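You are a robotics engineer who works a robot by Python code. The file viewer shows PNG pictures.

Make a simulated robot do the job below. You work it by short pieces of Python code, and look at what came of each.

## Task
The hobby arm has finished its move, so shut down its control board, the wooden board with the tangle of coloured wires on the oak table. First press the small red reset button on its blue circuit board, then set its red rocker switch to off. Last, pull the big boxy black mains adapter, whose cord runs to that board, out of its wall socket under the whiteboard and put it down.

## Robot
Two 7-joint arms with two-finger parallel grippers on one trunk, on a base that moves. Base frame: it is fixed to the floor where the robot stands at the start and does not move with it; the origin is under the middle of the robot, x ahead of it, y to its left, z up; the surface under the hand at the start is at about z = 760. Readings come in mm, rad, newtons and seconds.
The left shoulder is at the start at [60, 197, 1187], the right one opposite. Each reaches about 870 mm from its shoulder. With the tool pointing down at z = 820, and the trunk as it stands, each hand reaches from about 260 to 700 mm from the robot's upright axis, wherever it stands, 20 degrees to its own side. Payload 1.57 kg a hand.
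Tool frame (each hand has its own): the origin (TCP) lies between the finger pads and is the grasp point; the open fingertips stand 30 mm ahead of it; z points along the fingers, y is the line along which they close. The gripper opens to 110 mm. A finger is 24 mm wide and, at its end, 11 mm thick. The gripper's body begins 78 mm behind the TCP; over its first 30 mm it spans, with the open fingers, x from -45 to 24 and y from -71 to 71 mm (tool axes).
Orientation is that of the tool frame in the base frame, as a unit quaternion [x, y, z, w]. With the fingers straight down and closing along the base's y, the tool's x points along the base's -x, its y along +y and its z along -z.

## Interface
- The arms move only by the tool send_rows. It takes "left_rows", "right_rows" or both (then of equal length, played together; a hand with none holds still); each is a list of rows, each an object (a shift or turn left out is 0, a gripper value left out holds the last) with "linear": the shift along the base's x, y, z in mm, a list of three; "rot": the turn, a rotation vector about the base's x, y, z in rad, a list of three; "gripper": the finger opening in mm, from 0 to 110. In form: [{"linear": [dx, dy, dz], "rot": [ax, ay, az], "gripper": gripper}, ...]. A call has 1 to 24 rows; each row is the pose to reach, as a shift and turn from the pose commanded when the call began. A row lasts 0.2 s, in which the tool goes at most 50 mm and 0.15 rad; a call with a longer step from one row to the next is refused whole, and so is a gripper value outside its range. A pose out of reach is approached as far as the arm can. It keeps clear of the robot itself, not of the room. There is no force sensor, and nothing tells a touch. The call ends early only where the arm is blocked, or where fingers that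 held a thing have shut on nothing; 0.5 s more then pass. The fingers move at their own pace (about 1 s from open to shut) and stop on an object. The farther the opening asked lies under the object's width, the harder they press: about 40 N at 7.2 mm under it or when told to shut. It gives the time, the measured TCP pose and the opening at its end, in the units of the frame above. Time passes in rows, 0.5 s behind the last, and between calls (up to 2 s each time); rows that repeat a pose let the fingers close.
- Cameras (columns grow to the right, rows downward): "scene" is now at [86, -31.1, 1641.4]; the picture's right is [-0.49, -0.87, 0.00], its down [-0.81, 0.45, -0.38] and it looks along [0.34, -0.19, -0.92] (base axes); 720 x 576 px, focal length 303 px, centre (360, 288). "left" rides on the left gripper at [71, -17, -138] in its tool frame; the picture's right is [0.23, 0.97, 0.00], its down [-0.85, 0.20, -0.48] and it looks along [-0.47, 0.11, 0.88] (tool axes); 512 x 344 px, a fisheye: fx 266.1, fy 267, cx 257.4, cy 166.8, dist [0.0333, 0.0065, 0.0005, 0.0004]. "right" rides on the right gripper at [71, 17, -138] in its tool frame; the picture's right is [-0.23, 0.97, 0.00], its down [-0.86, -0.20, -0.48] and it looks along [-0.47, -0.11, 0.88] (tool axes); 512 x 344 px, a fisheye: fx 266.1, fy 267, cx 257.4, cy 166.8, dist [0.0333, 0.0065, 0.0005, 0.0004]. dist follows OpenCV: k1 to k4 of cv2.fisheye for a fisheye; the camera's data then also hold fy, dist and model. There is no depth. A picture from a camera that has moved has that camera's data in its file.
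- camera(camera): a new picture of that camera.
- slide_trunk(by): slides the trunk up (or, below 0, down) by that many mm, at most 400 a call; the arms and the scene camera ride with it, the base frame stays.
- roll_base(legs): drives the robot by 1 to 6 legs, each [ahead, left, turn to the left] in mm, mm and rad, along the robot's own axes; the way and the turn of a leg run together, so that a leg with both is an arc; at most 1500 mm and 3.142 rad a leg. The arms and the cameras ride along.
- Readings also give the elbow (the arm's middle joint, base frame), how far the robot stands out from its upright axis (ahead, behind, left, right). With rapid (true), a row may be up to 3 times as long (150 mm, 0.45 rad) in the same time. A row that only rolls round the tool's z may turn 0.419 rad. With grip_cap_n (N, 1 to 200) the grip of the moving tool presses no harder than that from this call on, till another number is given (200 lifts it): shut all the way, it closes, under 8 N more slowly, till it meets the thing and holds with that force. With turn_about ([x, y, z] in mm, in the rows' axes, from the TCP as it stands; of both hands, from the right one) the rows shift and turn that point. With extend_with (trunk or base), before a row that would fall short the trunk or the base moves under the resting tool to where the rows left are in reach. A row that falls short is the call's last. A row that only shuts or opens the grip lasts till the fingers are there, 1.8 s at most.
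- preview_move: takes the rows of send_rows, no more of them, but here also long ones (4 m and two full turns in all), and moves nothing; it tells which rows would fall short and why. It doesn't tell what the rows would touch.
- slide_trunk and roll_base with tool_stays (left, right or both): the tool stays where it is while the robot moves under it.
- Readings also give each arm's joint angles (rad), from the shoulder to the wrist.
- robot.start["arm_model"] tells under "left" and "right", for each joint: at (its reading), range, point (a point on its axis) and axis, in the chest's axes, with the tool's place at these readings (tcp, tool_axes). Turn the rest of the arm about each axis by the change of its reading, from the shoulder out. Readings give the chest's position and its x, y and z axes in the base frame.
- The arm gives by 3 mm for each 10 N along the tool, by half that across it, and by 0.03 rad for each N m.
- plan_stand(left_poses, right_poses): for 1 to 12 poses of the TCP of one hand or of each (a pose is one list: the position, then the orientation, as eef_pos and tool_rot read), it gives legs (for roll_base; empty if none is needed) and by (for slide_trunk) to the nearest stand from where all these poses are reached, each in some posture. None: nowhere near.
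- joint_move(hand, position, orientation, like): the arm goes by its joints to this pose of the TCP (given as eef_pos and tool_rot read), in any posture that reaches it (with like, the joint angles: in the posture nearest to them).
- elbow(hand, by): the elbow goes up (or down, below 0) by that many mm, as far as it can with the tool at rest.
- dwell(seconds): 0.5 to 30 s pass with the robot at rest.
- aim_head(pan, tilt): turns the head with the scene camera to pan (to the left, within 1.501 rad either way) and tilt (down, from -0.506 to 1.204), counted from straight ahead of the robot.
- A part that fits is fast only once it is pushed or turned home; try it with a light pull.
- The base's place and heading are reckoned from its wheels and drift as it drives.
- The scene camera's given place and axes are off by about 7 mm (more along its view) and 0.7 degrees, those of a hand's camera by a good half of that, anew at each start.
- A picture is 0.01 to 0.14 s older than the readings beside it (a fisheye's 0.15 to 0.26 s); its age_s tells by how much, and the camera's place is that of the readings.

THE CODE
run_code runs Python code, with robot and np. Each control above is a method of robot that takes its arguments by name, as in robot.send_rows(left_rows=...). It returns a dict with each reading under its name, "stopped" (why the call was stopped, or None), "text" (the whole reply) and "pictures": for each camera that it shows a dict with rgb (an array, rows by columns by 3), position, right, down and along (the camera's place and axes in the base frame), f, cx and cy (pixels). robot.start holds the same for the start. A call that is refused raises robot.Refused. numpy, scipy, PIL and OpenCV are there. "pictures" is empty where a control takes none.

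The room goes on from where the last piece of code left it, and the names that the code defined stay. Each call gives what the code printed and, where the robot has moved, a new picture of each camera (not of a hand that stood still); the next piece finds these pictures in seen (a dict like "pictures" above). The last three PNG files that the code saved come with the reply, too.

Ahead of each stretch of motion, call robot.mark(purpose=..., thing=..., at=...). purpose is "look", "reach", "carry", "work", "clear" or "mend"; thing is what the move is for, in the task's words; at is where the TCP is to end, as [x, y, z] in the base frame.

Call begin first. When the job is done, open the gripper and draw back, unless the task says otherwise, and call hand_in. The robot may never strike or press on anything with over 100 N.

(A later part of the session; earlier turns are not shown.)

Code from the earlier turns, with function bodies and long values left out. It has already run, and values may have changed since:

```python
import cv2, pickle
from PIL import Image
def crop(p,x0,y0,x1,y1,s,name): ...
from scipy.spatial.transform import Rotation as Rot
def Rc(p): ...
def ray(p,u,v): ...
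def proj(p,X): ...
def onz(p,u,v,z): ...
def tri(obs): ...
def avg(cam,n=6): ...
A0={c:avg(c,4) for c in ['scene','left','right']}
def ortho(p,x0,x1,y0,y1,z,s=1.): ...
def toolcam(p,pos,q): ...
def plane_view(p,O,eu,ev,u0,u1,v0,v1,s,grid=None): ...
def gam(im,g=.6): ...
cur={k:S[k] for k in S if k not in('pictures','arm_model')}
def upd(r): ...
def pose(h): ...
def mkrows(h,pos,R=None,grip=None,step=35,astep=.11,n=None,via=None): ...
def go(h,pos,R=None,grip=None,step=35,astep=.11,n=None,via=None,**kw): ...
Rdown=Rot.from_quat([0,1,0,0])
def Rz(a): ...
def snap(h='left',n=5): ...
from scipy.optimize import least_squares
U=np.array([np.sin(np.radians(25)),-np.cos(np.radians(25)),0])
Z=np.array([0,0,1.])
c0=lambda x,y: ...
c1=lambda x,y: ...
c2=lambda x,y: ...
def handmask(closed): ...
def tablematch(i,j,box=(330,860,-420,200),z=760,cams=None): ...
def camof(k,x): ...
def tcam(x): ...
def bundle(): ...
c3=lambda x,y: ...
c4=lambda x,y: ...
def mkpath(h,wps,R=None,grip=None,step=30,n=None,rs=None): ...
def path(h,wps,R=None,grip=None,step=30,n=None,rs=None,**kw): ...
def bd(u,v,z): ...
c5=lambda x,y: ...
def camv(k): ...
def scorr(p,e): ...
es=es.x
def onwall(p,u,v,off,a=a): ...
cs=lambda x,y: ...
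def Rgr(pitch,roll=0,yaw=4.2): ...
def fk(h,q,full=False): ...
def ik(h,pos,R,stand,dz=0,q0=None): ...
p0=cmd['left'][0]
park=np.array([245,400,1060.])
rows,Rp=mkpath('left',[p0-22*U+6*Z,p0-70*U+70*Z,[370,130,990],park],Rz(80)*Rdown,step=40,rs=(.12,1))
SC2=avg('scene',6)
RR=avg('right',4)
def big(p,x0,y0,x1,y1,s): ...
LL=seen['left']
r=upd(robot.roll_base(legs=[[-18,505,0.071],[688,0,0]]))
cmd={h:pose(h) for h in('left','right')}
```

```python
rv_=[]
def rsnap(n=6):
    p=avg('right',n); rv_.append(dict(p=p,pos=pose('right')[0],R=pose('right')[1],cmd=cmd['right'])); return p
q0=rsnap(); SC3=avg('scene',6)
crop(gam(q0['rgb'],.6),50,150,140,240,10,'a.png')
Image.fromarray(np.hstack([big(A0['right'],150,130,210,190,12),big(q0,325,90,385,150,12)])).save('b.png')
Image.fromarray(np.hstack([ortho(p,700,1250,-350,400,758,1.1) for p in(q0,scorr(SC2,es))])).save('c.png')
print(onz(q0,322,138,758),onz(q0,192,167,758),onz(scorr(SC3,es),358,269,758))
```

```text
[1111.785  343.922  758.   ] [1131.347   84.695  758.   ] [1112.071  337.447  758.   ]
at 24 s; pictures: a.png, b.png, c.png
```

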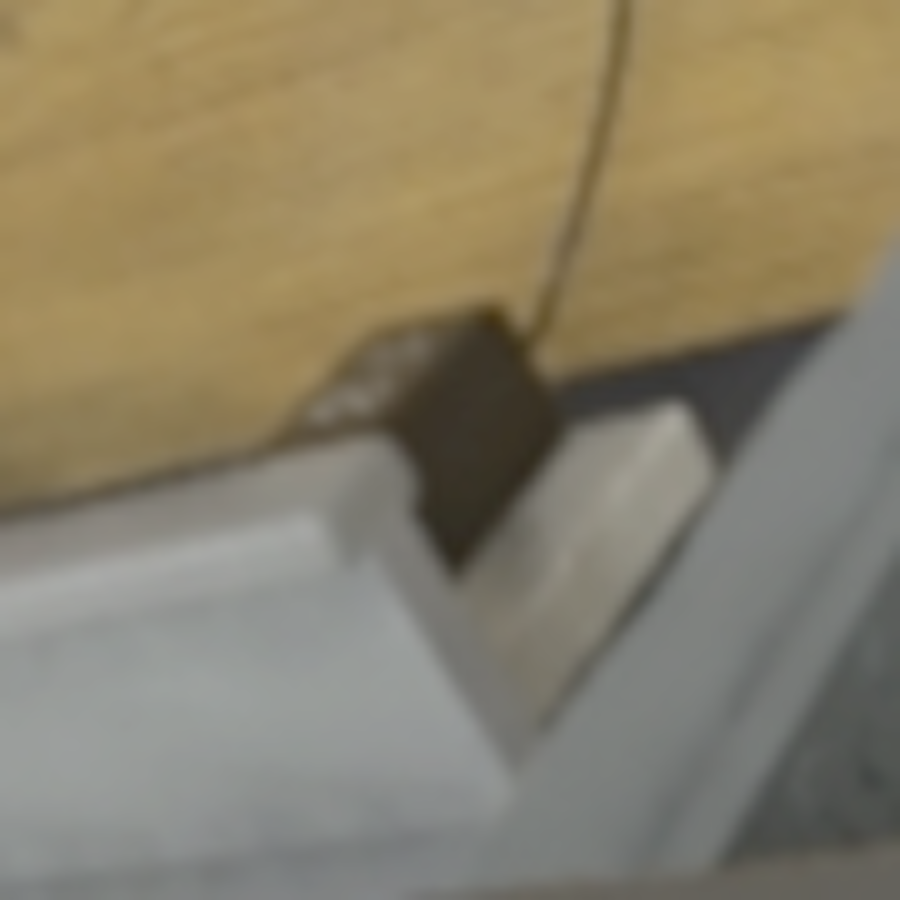

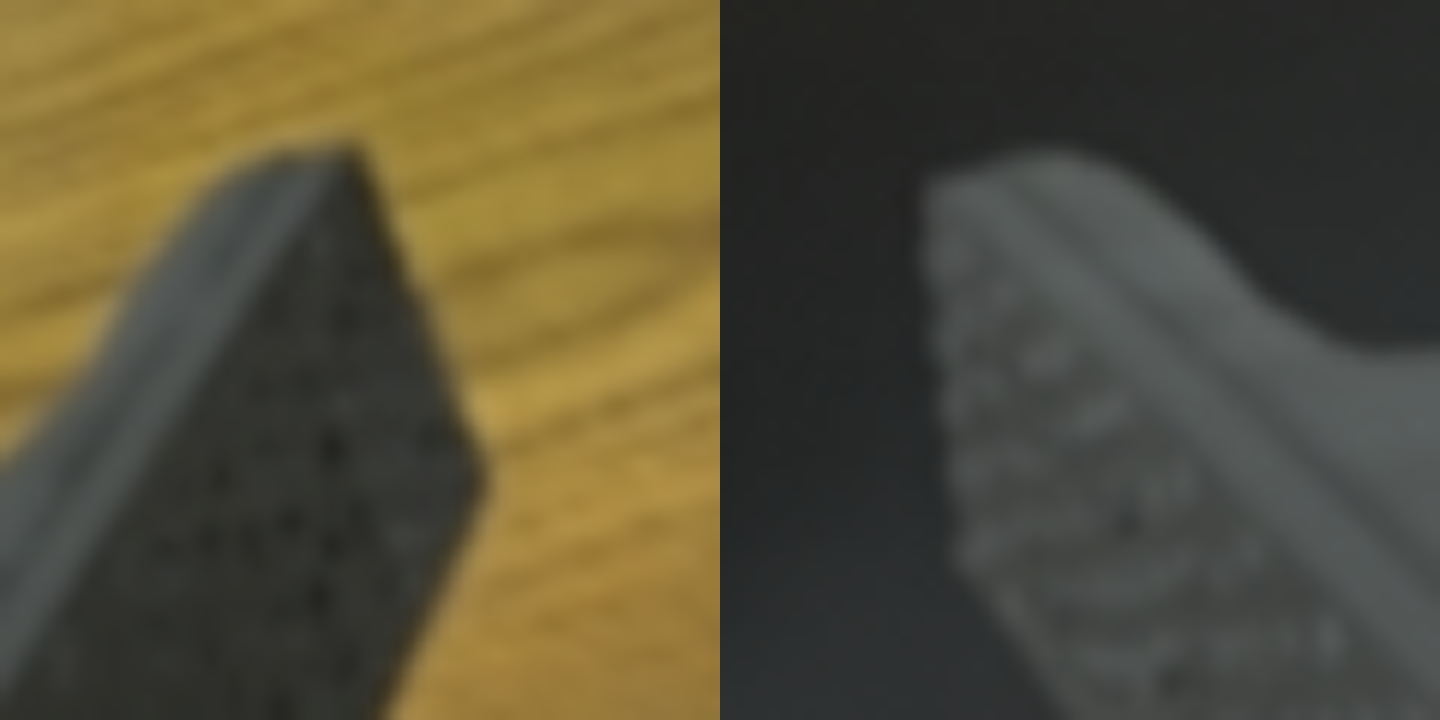

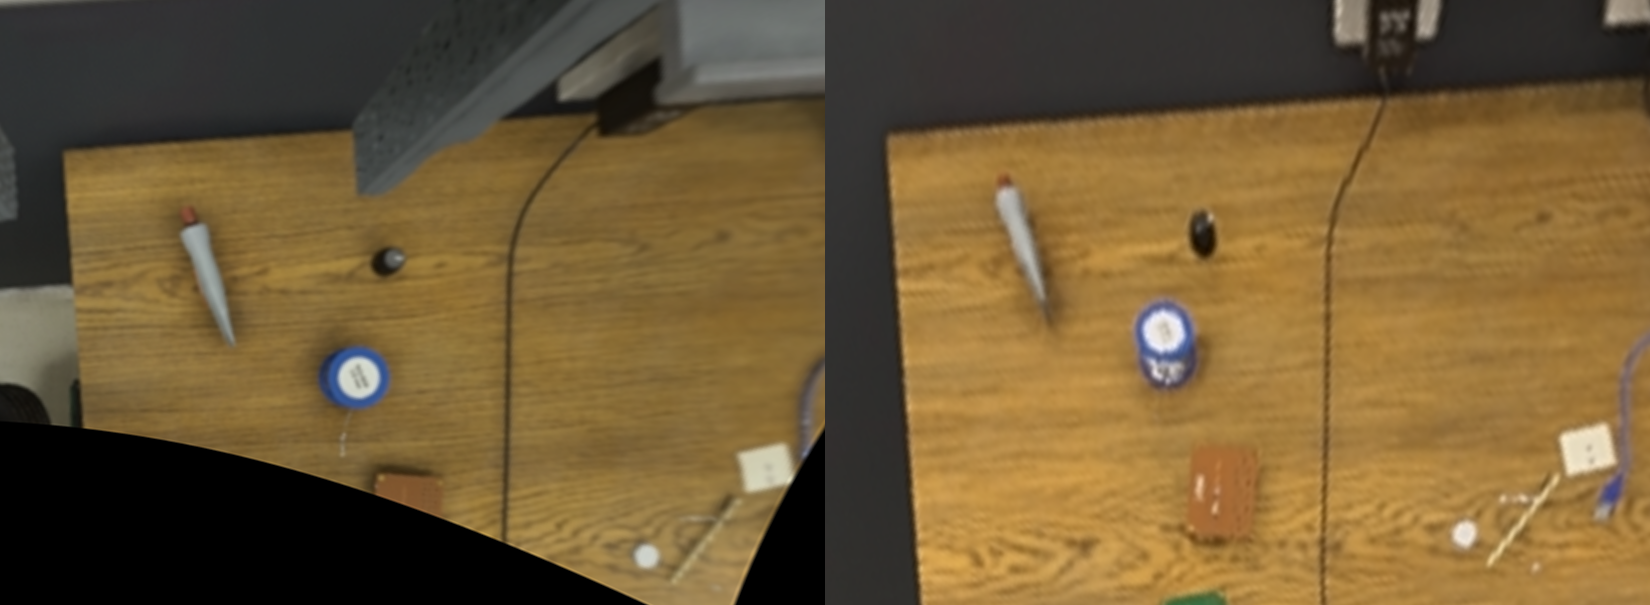

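```python
Rg=Rgr(20,0,4.2)
rows,_=mkpath('right',[[955,-20,975],[990,-119,850]],Rg,75,step=36)
pv=robot.preview_move(right_rows=rows); print(len(rows),pv)
p0,R0=cmd['right']
def rowto(p,R): return {'linear':(np.array(p)-p0).tolist(),'rot':(R*R0.inv()).as_rotvec().tolist()}
print(robot.preview_move(right_rows=rows+[rowto([1102,-111,840],Rg),rowto([1030,-116,840],Rg),rowto([975,-125,850],Rgr(70)),rowto([975,-125,805],Rgr(95)),rowto([975,-125,800],Rgr(110))])['text'])
q=np.array(cur['right_joint angles']); st=(645,543,3.8)
for rw in rows[::3]+[rows[-1]]:
    q,e,el=ik('right',p0+rw['linear'],Rot.from_rotvec(rw['rot'])*R0,st,0,q); print(q.round(2),round(e,1),el.round())
```

```text
16 {'stopped': None, 'text': 'every row is in reach', 'every row is in reach': '', 'pictures': {}}
every row is in reach
[ 0.46 -0.03 -0.08  2.34  0.03  0.8  -0.56] 0.0 [ 740.  339. 1499.]
[ 0.58  0.03 -0.33  2.37  0.35  0.63 -1.19] 0.0 [ 749.  320. 1497.]
[ 1.18  0.31 -0.09  2.26  0.96  0.65 -2.07] 0.0 [ 771.  234. 1472.]
[ 1.54  0.7   0.07  1.99  1.2   0.82 -2.5 ] 0.0 [ 743.  125. 1402.]
[ 1.64  1.12  0.13  1.61  1.26  1.01 -2.63] 0.0 [ 721.   57. 1292.]
[ 1.67  1.46  0.2   1.21  1.22  1.13 -2.59] 0.0 [ 714.   39. 1187.]
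[ 1.68  1.46  0.21  1.21  1.21  1.13 -2.59] 0.0 [ 712.   39. 1186.]
at 24 s; pictures: scene
```

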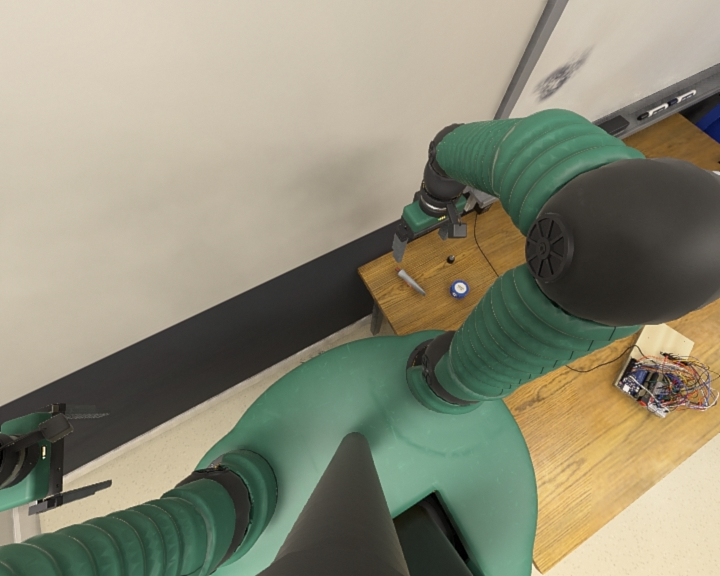

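```python
robot.mark(purpose='reach',thing='big boxy black mains adapter',at=[1000,-118,850])
r=path('right',[[955,-20,975],[1000,-118,850]],Rg,75,step=36); print(cur['right_joint angles'],cur['right_elbow'])
q1=rsnap(); crop(gam(q1['rgb'],.7)[::-1,::-1],130,130,380,330,4,'a.png')
```

```text
right at [1000.1 -118.7  849.5] err [ 0.1 -0.7 -0.5] rot err [-0.003  0.005  0.   ] open 74.7 t 28.0
[1.485, 1.429, -0.058, 1.241, 1.492, 1.278, -2.648] [762.4, 38.3, 1193.9]
at 28 s; pictures: scene, right, a.png
```

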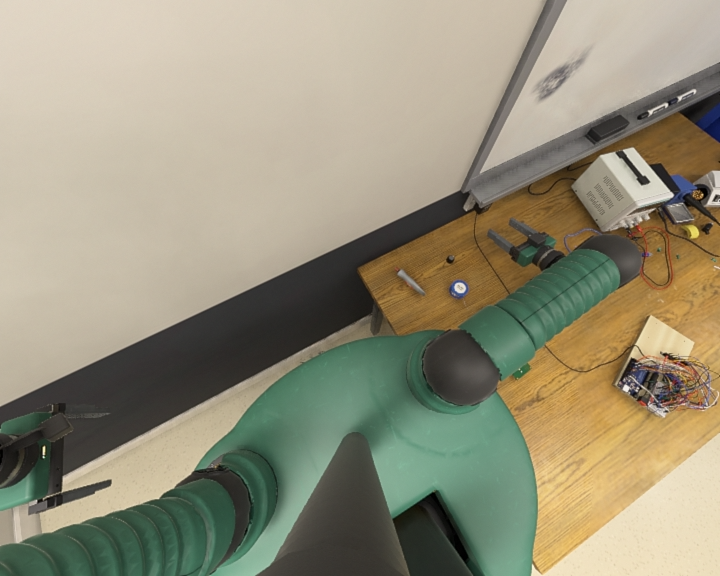

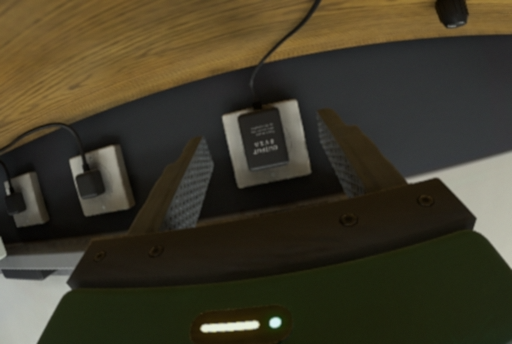

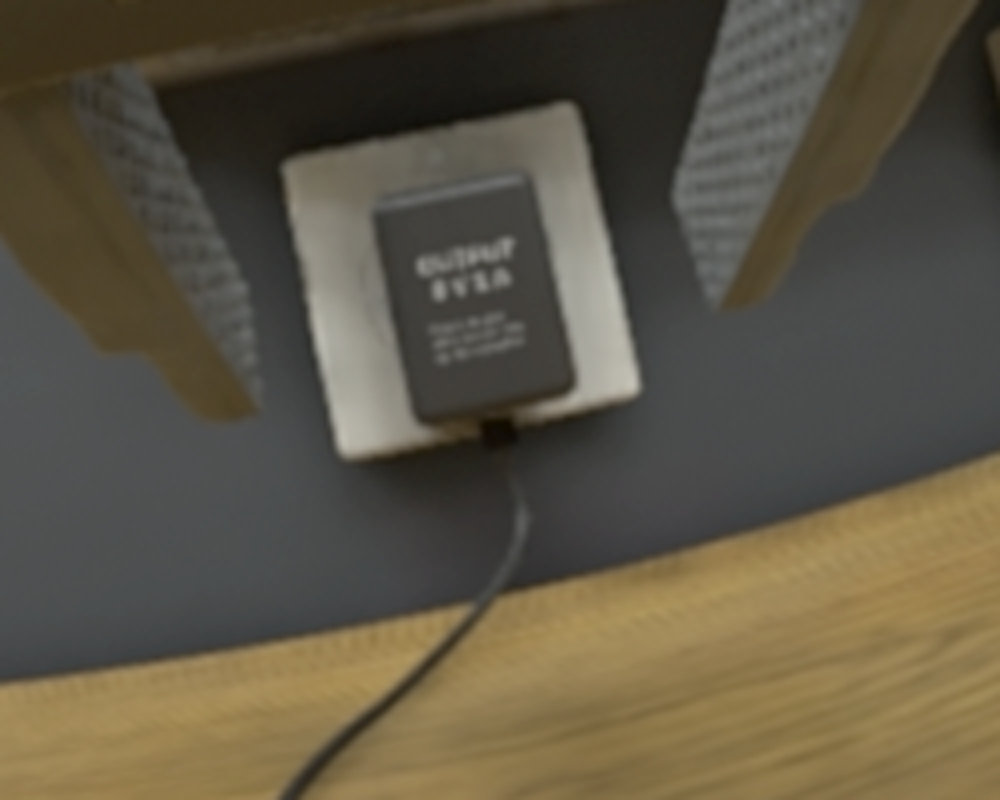

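```python
RnR=Rot.from_matrix(np.array([[-0.227,0.974,0],[-0.855,-0.199,-0.479],[-0.4665,-0.109,0.878]]).T); tnR=np.array([71.3,17,-138.3])
d0=lambda x,y:(50+x/10-.5,150+y/10-.5); d1=lambda x,y:(511-(130+x/4-.5),343-(130+y/4-.5))
fR=np.array([[12,-55,30],[-12,-55,30],[12,55,30],[-12,55,30],[12,37.4,30],[-12,37.4,30],[12,-37.4,30],[-12,-37.4,30]],float); fR[:,0]*=11.5/12
fRuv=np.array([[179.3,141.4],[190.5,169.1],[341.3,104.3],[343.7,136.6],d1(262,412),d1(243,280),d1(718,312),d1(670,205)])
def tcamR(x,p=None):
    q=dict(q1 if p is None else p); q['position']=tnR+x[:3]; q['right'],q['down'],q['along']=(Rot.from_rotvec(x[3:6])*RnR).as_matrix().T; return q
s=least_squares(lambda x:np.r_[x[:3]/3,x[3:]/.005,((proj(tcamR(x),fR)-fRuv)/.5).ravel()],np.zeros(6)); xr=s.x; print(xr,s.fun[6:]*.5)
def camR(k):
    v=rv_[k]; Rt=Rot.from_matrix(Rc(v['p']))*RnR.inv(); pt=(v['p']['position']-Rt.apply(tnR)+v['pos'])/2
    q=dict(v['p']); q['position']=pt+Rt.apply(tnR+xr[:3]); q['right'],q['down'],q['along']=(Rt*Rot.from_rotvec(xr[3:])*RnR).as_matrix().T; q['tcp']=pt;q['Rt']=Rt; return q
C0,C1=camR(0),camR(1)
for n,a_,b_ in[('plate bl',(680,400),(338,462)),('ad fbl',(492,305),(418,420)),('ad fbr',(380,325),(580,390))]:
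    print(n,tri([(C0,*d0(*a_)),(C1,*d1(*b_))]))
print('table edge',onz(C0,322,138,758),onz(C0,192,167,758),onz(C0,*d0(560,382),758))
SC4=scorr(avg('scene',6),es); crop(gam(SC4['rgb'],.7),450,175,530,255,11,'a.png')
Wn=np.array([np.cos(np.radians(4.2)),np.sin(np.radians(4.2)),0]); Wl=np.cross(Z,Wn)
F=tri([(C0,*d0(492,305)),(C1,*d1(418,420))])[0]; PL=tri([(C0,*d0(680,400)),(C1,*d1(338,462))])[0]
Image.fromarray(np.hstack([gam(plane_view(C1,X,-Wl,-Z,-40,100,-130,50,5,10)) for X in(F,PL)])).save('b.png')
Image.fromarray(gam(plane_view(C0,F,Wn,-Z,-40,80,-130,50,5,10))).save('c.png')
```

```text
[-4.46  -4.254  5.929  0.003 -0.004  0.001] [ 0.05  -0.863 -0.027  0.246  0.006  0.694  0.945  0.582 -0.897 -0.456
 -0.94  -1.304  1.294 -0.874 -0.484  2.132]
plate bl (array([1134.669,  -70.243,  808.703]), [1.08, 1.08])
ad fbl (array([1102.662,  -96.379,  817.648]), [0.7, 0.7])
ad fbr (array([1105.178, -133.301,  814.567]), [3.34, 3.34])
table edge [1116.558  337.917  758.   ] [1135.951   81.372  758.   ] [1153.053 -139.465  758.   ]
at 28 s; pictures: a.png, b.png, c.png
```

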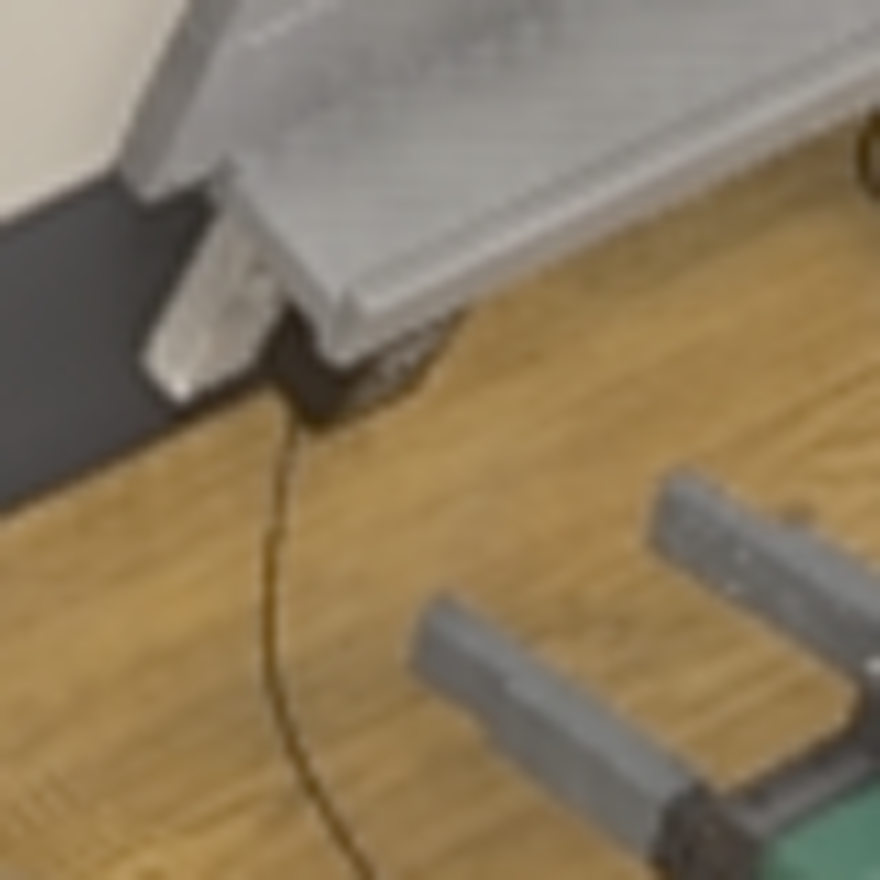

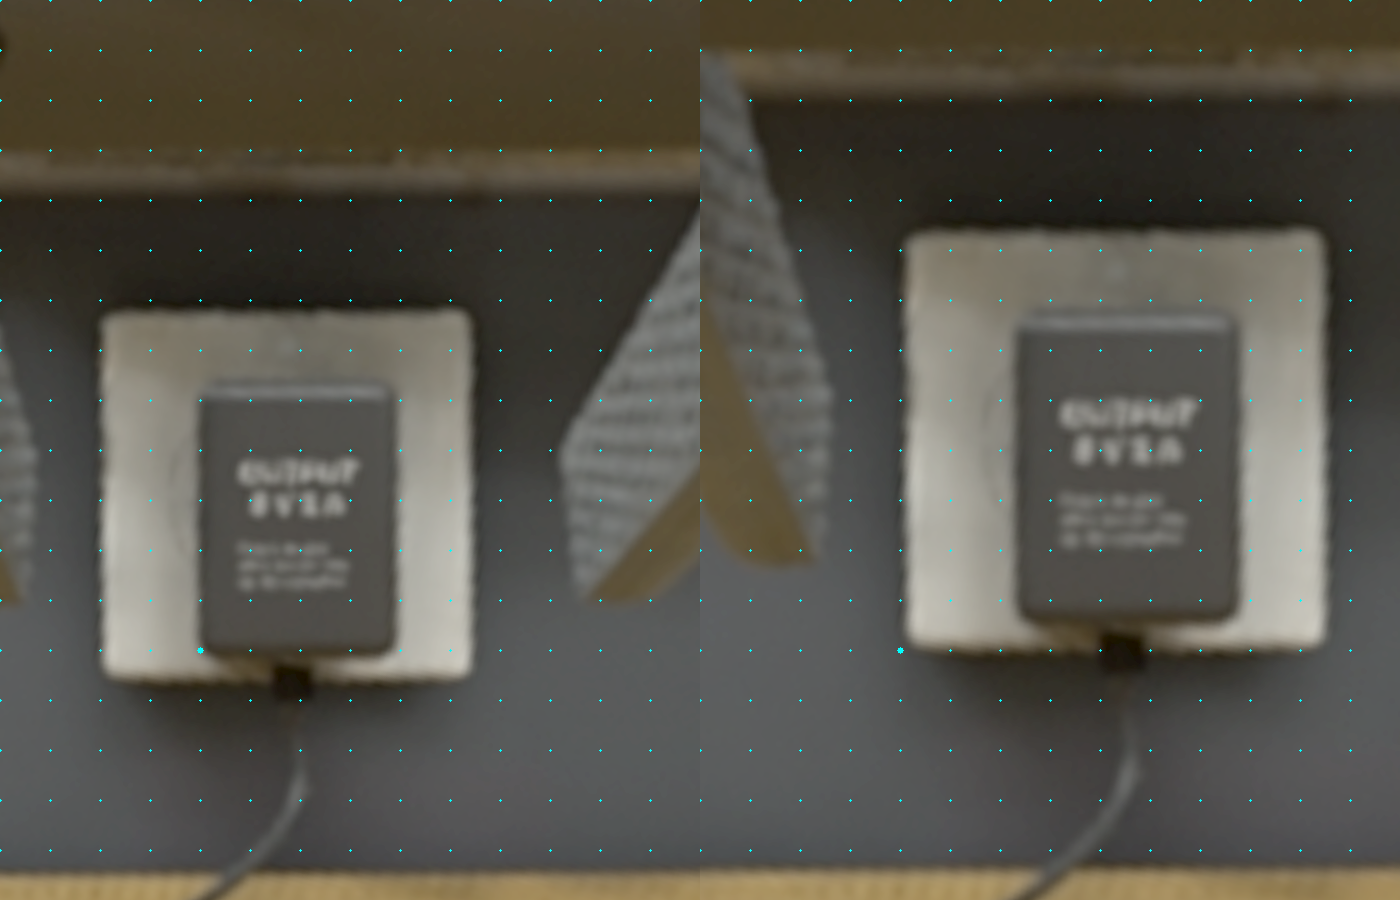

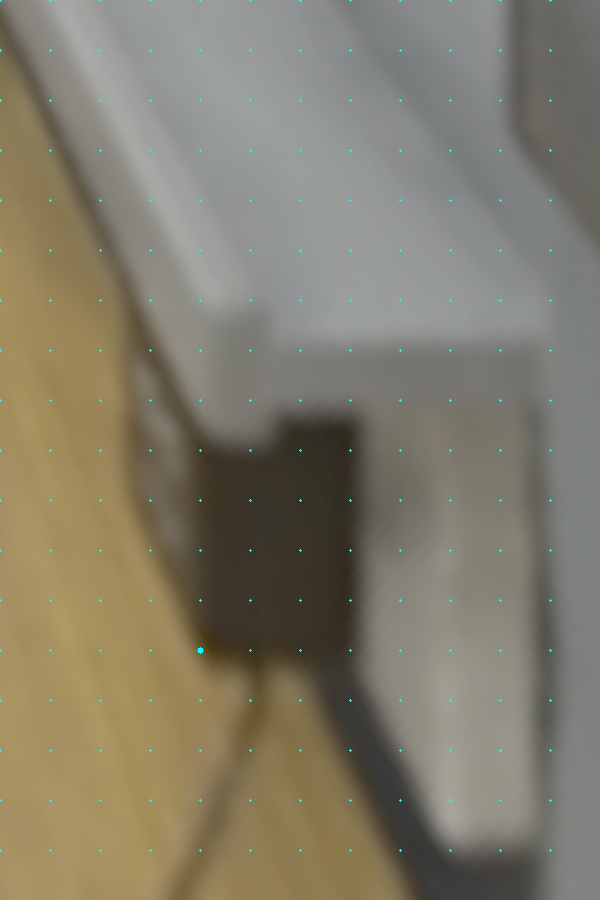

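```python
FC=F-19.5*Wl+26.5*Z; print(FC)
tgt=FC-7*Wn; tgt[2]=852
robot.mark(purpose='reach',thing='big boxy black mains adapter',at=tgt.tolist())
r=go('right',tgt,Rg,grip=62,step=22)
q2=rsnap(); crop(gam(q2['rgb'],.7)[::-1,::-1],130,130,380,330,4,'a.png')
C2=camR(2)
Image.fromarray(np.hstack([gam(plane_view(C2,X,-Wl,-Z,-40,100,-100,50,5,10)) for X in(F,PL)])).save('b.png')
```

```text
[1104.09  -115.827  844.148]
right at [1097.  -115.6  854.2] err [-0.109  0.739  2.2  ] rot err [ 0.006  0.001 -0.001] open 61.9 t 30.2
at 30 s; pictures: scene, right, a.png, b.png
```

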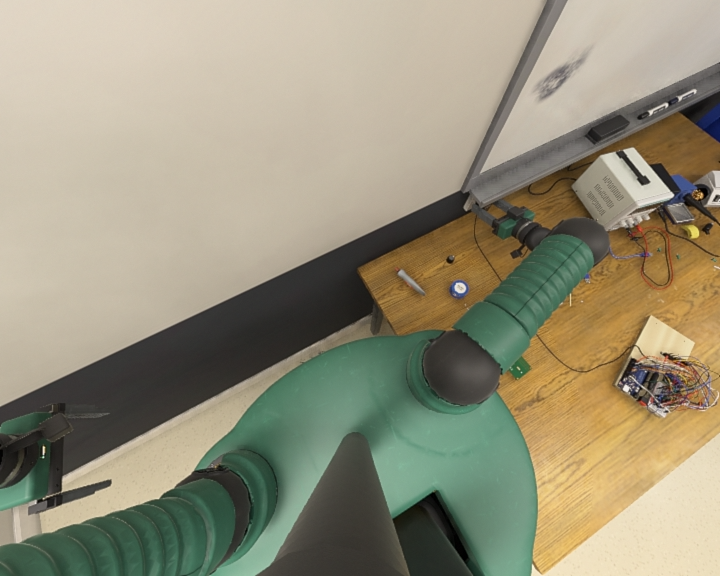

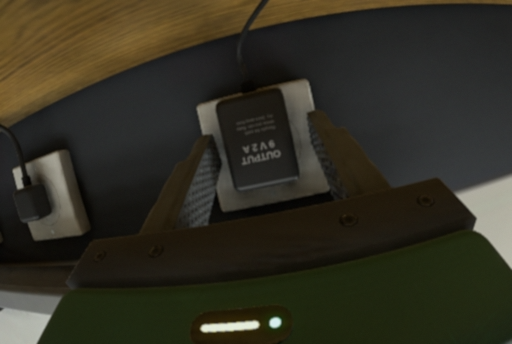

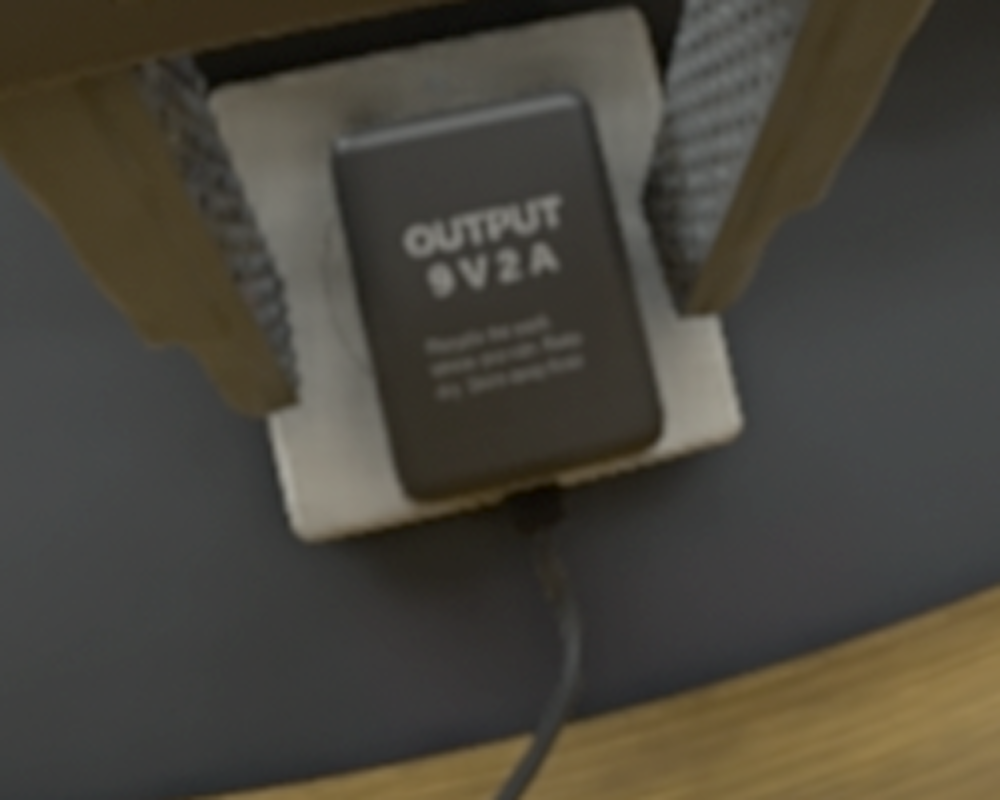

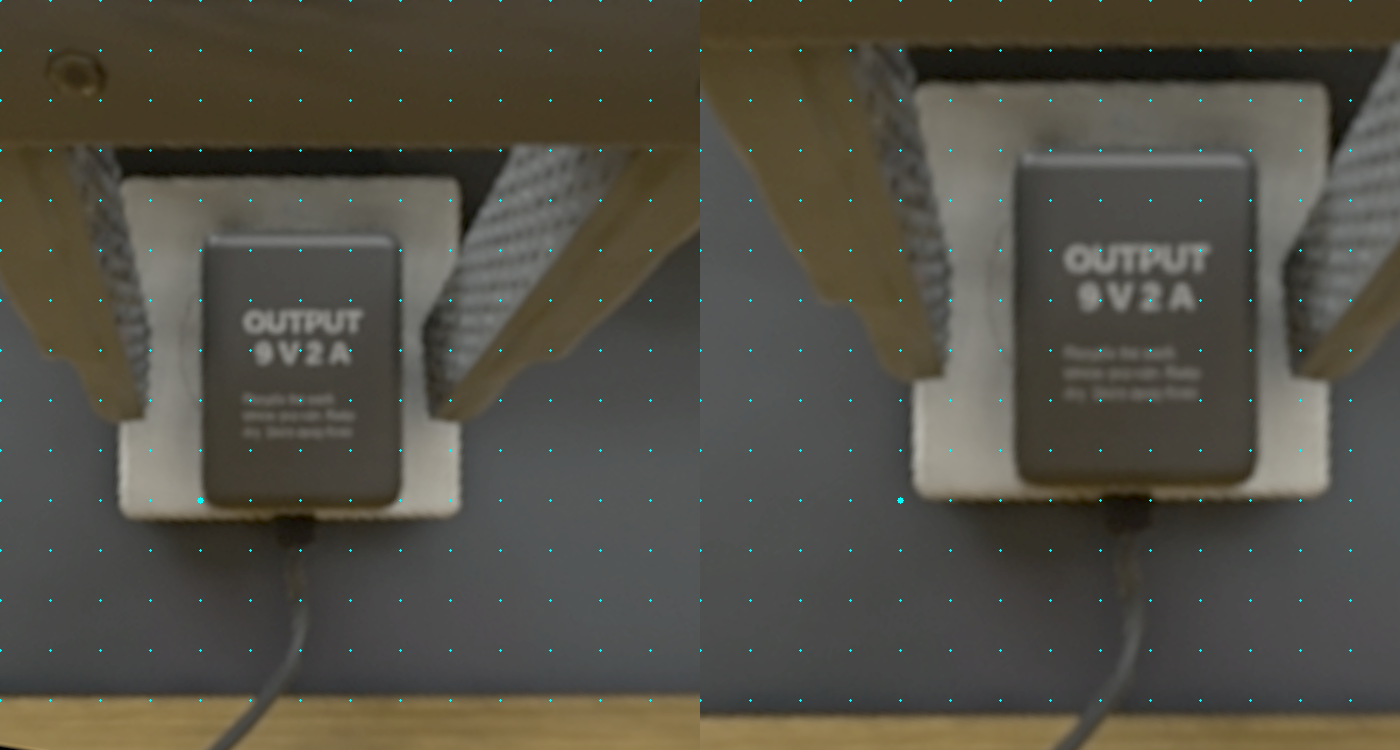

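```python
d=4*Wn-1.3*Wl-1*Z; G=cmd['right'][0]+d
robot.mark(purpose='reach',thing='big boxy black mains adapter',at=G.tolist())
r=upd(robot.send_rows(right_rows=[{'linear':d.tolist(),'gripper':52},{'linear':d.tolist(),'gripper':0}])); cmd['right']=(G,Rg)
print(r['stopped'],cur['right_eef_pos'],G,cur['right_opening'])
q3=rsnap(); C3=camR(3)
Image.fromarray(np.hstack([gam(plane_view(C3,X,-Wl,-Z,-40,100,-100,50,5,10)) for X in(F,)])).save('b.png')
```

```text
None [1099.9, -116.2, 852.8] [1101.193 -117.343  851.   ] 40.9
at 31 s; pictures: scene, right, b.png
```

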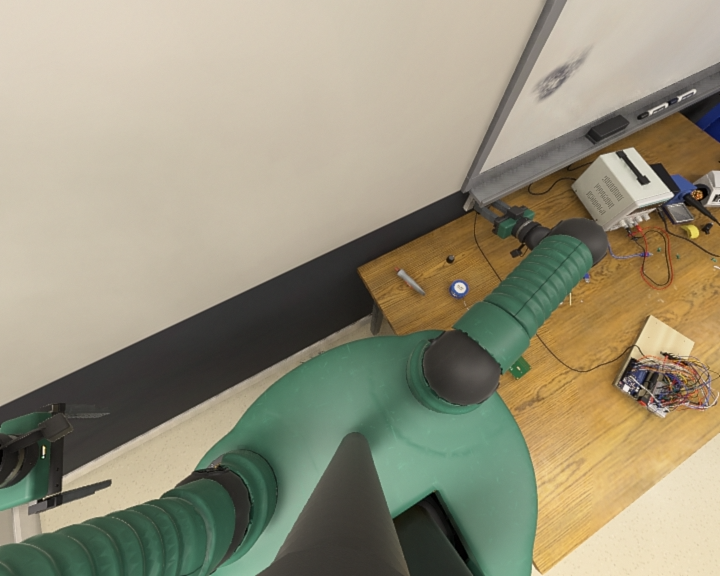

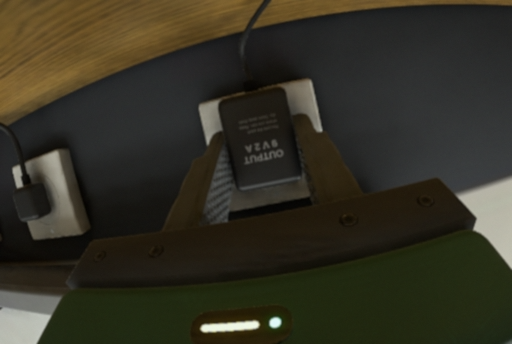

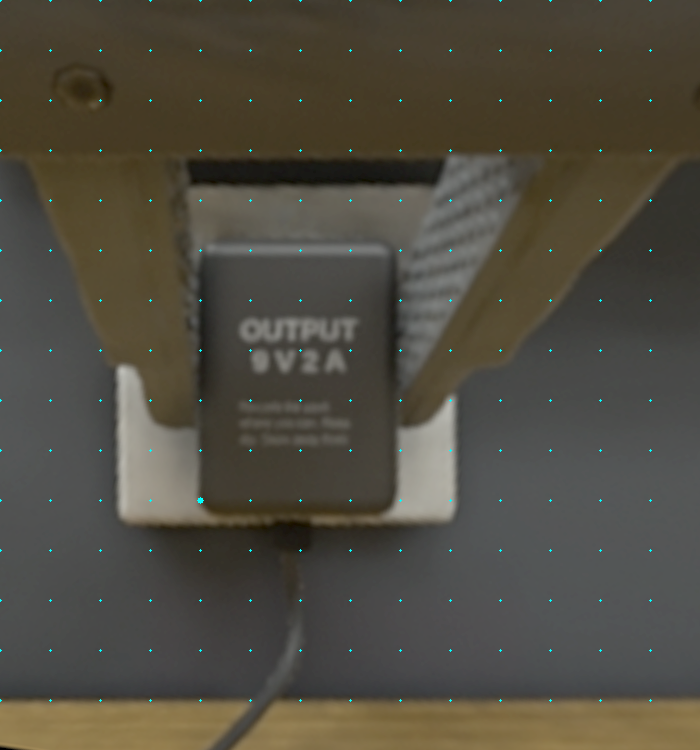

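```python
Gm=pose('right'); out=G-90*Wn
robot.mark(purpose='work',thing='big boxy black mains adapter',at=out.tolist())
r=go('right',G-22*Wn,Rg,n=5)
lag=(pose('right')[0]-(G-22*Wn))@Wn
t=robot.camera(camera='right')['pictures']['right']
m=cv2.matchTemplate(cv2.cvtColor(t['rgb'],cv2.COLOR_RGB2GRAY)[100:185,225:305],cv2.cvtColor(q3['rgb'],cv2.COLOR_RGB2GRAY)[110:175,235:290],cv2.TM_CCOEFF_NORMED)
loc=np.array(np.unravel_index(m.argmax(),m.shape))-10; print('lag',lag,'label match',m.max(),loc)
if not r['stopped'] and lag<9 and abs(loc).max()<4 and m.max()>.8:
    r=go('right',out,Rg,n=5)
q4=rsnap(); SC5=scorr(avg('scene',8),es); crop(gam(SC5['rgb'],.7),455,190,525,250,14,'a.png')
crop(gam(q4['rgb'],.6)[::-1,::-1],130,130,380,343,4,'b.png')
```

```text
right at [1079.1 -119.4  852.2] err [-0.153 -0.446  1.2  ] rot err [-0.001  0.002  0.004] open 40.9 t 32.8
lag -0.18474565493126138 label match 0.99548984 [0 0]
right at [1009.1 -124.3  852.4] err [-2.335 -0.366  1.4  ] rot err [ 0.001  0.002 -0.002] open 40.9 t 34.2
at 34 s; pictures: scene, right, a.png, b.png
```

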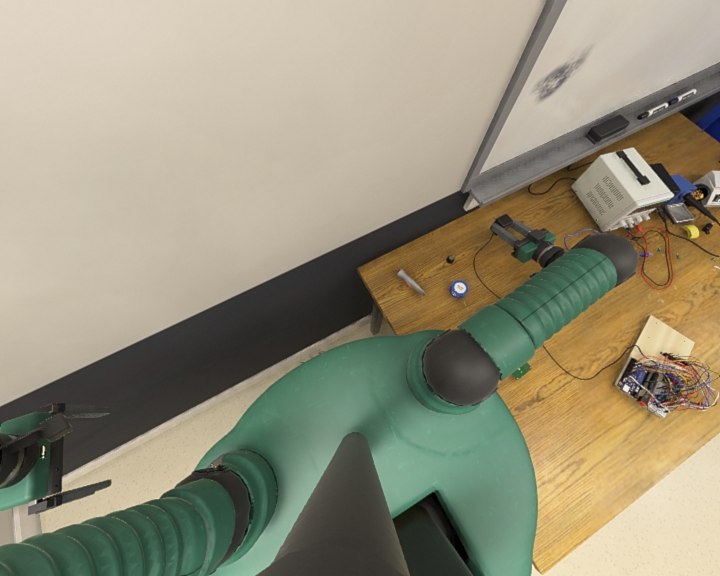

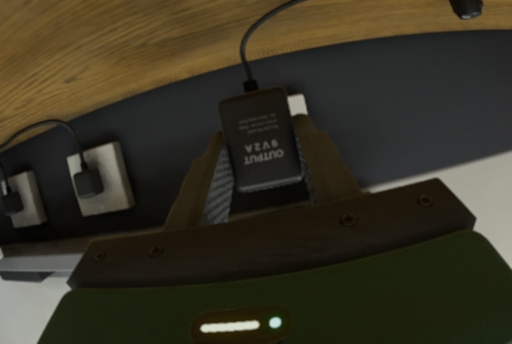

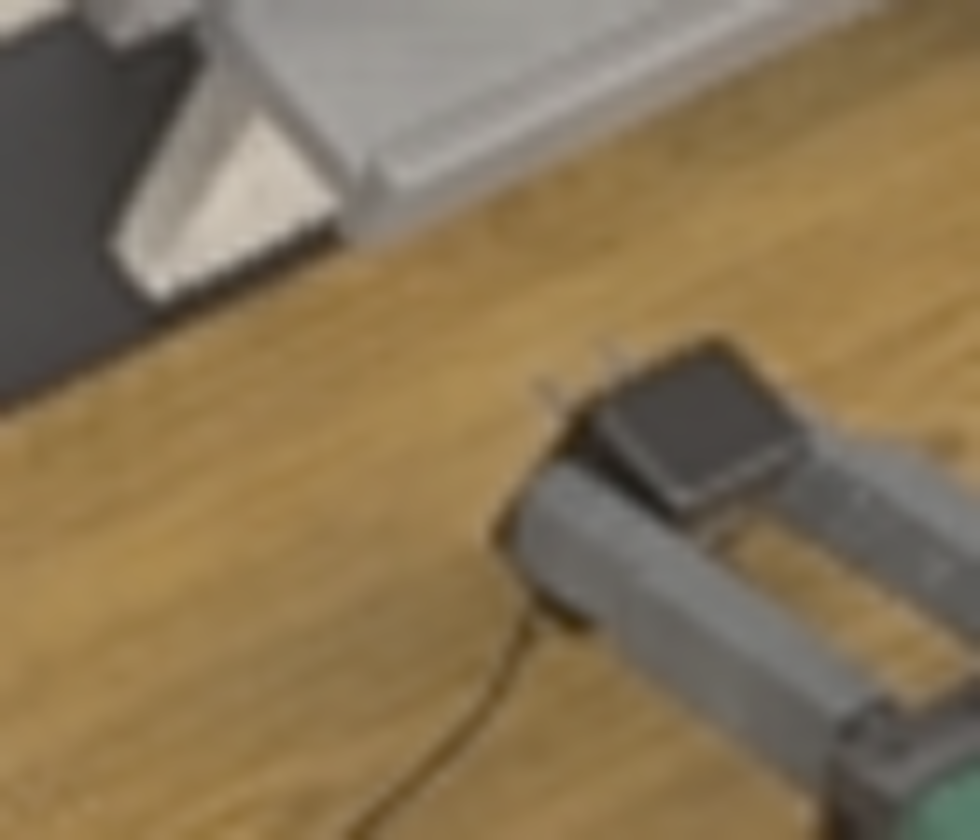

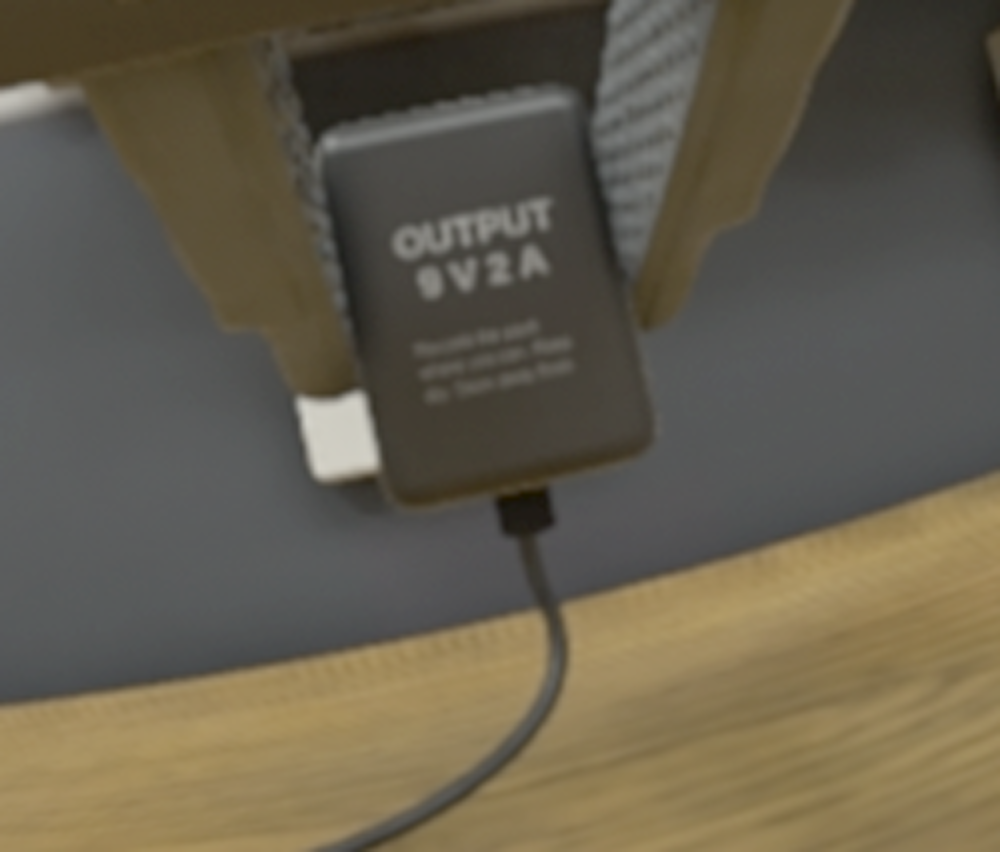

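```python
Image.fromarray(np.hstack([ortho(p,450,1200,-400,200,758,1.2) for p in(SC4,SC5)])).save('a.png')
# adapter model in the tool frame
A_c=F-19.8*Wl; A_c[2]=815.3   # middle of the label face's lower edge, in the socket
def am(n,l,h): return C3['Rt'].inv().apply(A_c+n*Wn+l*Wl+h*Z-C3['tcp'])
C4=camR(4)
def w(X): return C4['tcp']+C4['Rt'].apply(X)
im=gam(big(SC5,480,205,525,245,22),.7).copy()
top=[am(0,20.5,55),am(0,-20.5,55),am(33,-20.5,55),am(33,20.5,55)]
meas=np.array([[455+x/14-.5,190+y/14-.5] for x,y in[(682,512),(815,435),(720,333),(585,405)]])
off=(meas-proj(SC5,[w(x) for x in top])).mean(0); print(off,meas-proj(SC5,[w(x) for x in top])-off)
def px(X): return tuple(((proj(SC5,w(X))[0]+off+.5-[480,205])*22).round().astype(int).tolist())
for i in range(4): cv2.line(im,px(top[i]),px(top[i-1]),(0,255,255),1)
for l in(-9.5,9.5): cv2.circle(im,px(am(52,l,35)),4,(255,0,0),1); cv2.circle(im,px(am(33,l,35)),2,(255,0,0),1)
for n in(0,33): cv2.line(im,px(am(n,20.5,55)),px(am(n,20.5,0)),(0,255,255),1)
Image.fromarray(im).save('b.png')
# table height from the far edge, seen from above (C0) and level (C1,C4)
for C,uv in[(C1,d1(500,592)),(C4,d1(400,628))]:
    for z in(756,758,760,762,764): print(z,round(onz(C,*uv,z)@Wn,1),round(onz(C0,*d0(560,382),z)@Wn,1),end=' | ')
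    print()
```

```text
[-0.961  2.334] [[ 0.45  -0.231]
 [-0.582 -0.198]
 [-0.346  0.345]
 [ 0.478  0.084]]
756 1168.4 1140.7 | 758 1159.9 1139.7 | 760 1151.4 1138.8 | 762 1142.9 1137.9 | 764 1134.3 1136.9 | 
756 1173.9 1140.7 | 758 1165.8 1139.7 | 760 1157.6 1138.8 | 762 1149.4 1137.9 | 764 1141.2 1136.9 |
at 34 s; pictures: a.png, b.png
```

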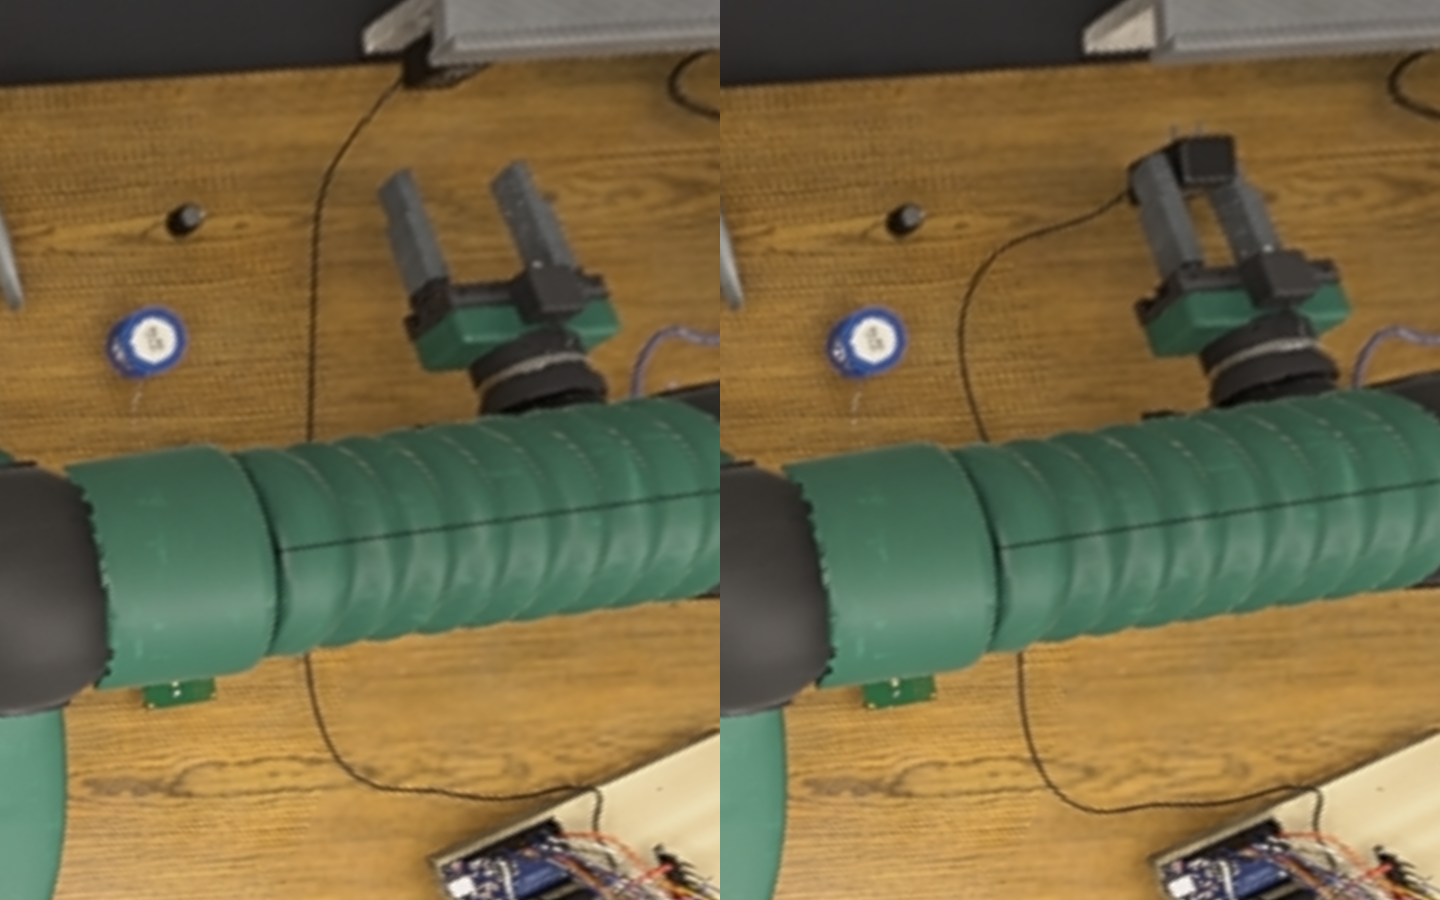

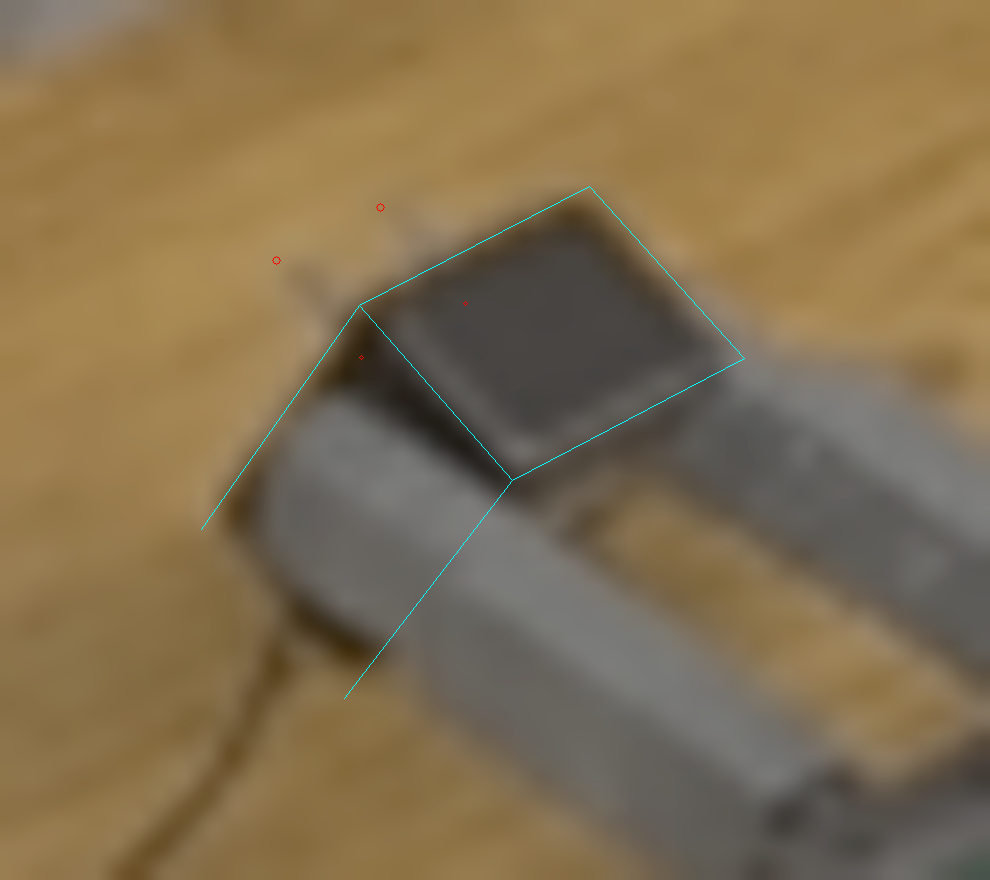

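```python
Rd=Rgr(82,0,-18)
body=np.array([am(n,l,h) for n in(0,31.5) for l in(-20.5,20.5) for h in(1,55)]); pins=np.array([am(50.5,l,35) for l in(-9.5,9.5)])
print('edge',Rd.apply(body)[:,2].round(1),'pins',Rd.apply(pins)[:,2],'tips',Rd.apply([[12,20,30],[-12,20,30]])[:,2])
low=-min(Rd.apply(body)[:,2].min(),Rd.apply(pins)[:,2].min())
D=np.array([1003,-172,761+low]); print(D)
gb=np.array([[x,y,z] for x in(-45,24) for y in(-71,71) for z in(-78,-140)]); print('gap to tray',1068.6-((D+Rd.apply(gb))@Wn).max())
wps=[[1004,-155,842],D+11*Z]
print(robot.preview_move(right_rows=mkpath('right',wps+[D-5*Z],Rd)[0])['text'])
robot.mark(purpose='carry',thing='big boxy black mains adapter',at=D.tolist())
r=path('right',wps,Rd)
q5=rsnap(); SC6=scorr(avg('scene',6),es); crop(gam(SC6['rgb'],.7),470,190,550,260,12,'a.png'); crop(gam(q5['rgb'],.7),170,40,350,220,5,'b.png')
```

```text
edge [-21.1   4.3 -21.1   4.2 -48.9 -23.5 -48.9 -23.6] pins [-49.707 -49.724] tips [-31.378 -28.038]
[1003.    -172.     810.724]
gap to tray 22.855939838416816
every row is in reach
right at [1002.4 -170.8  822.5] err [-0.6    1.2    0.776] rot err [-0.004  0.     0.002] open 40.9 t 37.2
at 37 s; pictures: scene, right, a.png, b.png
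```

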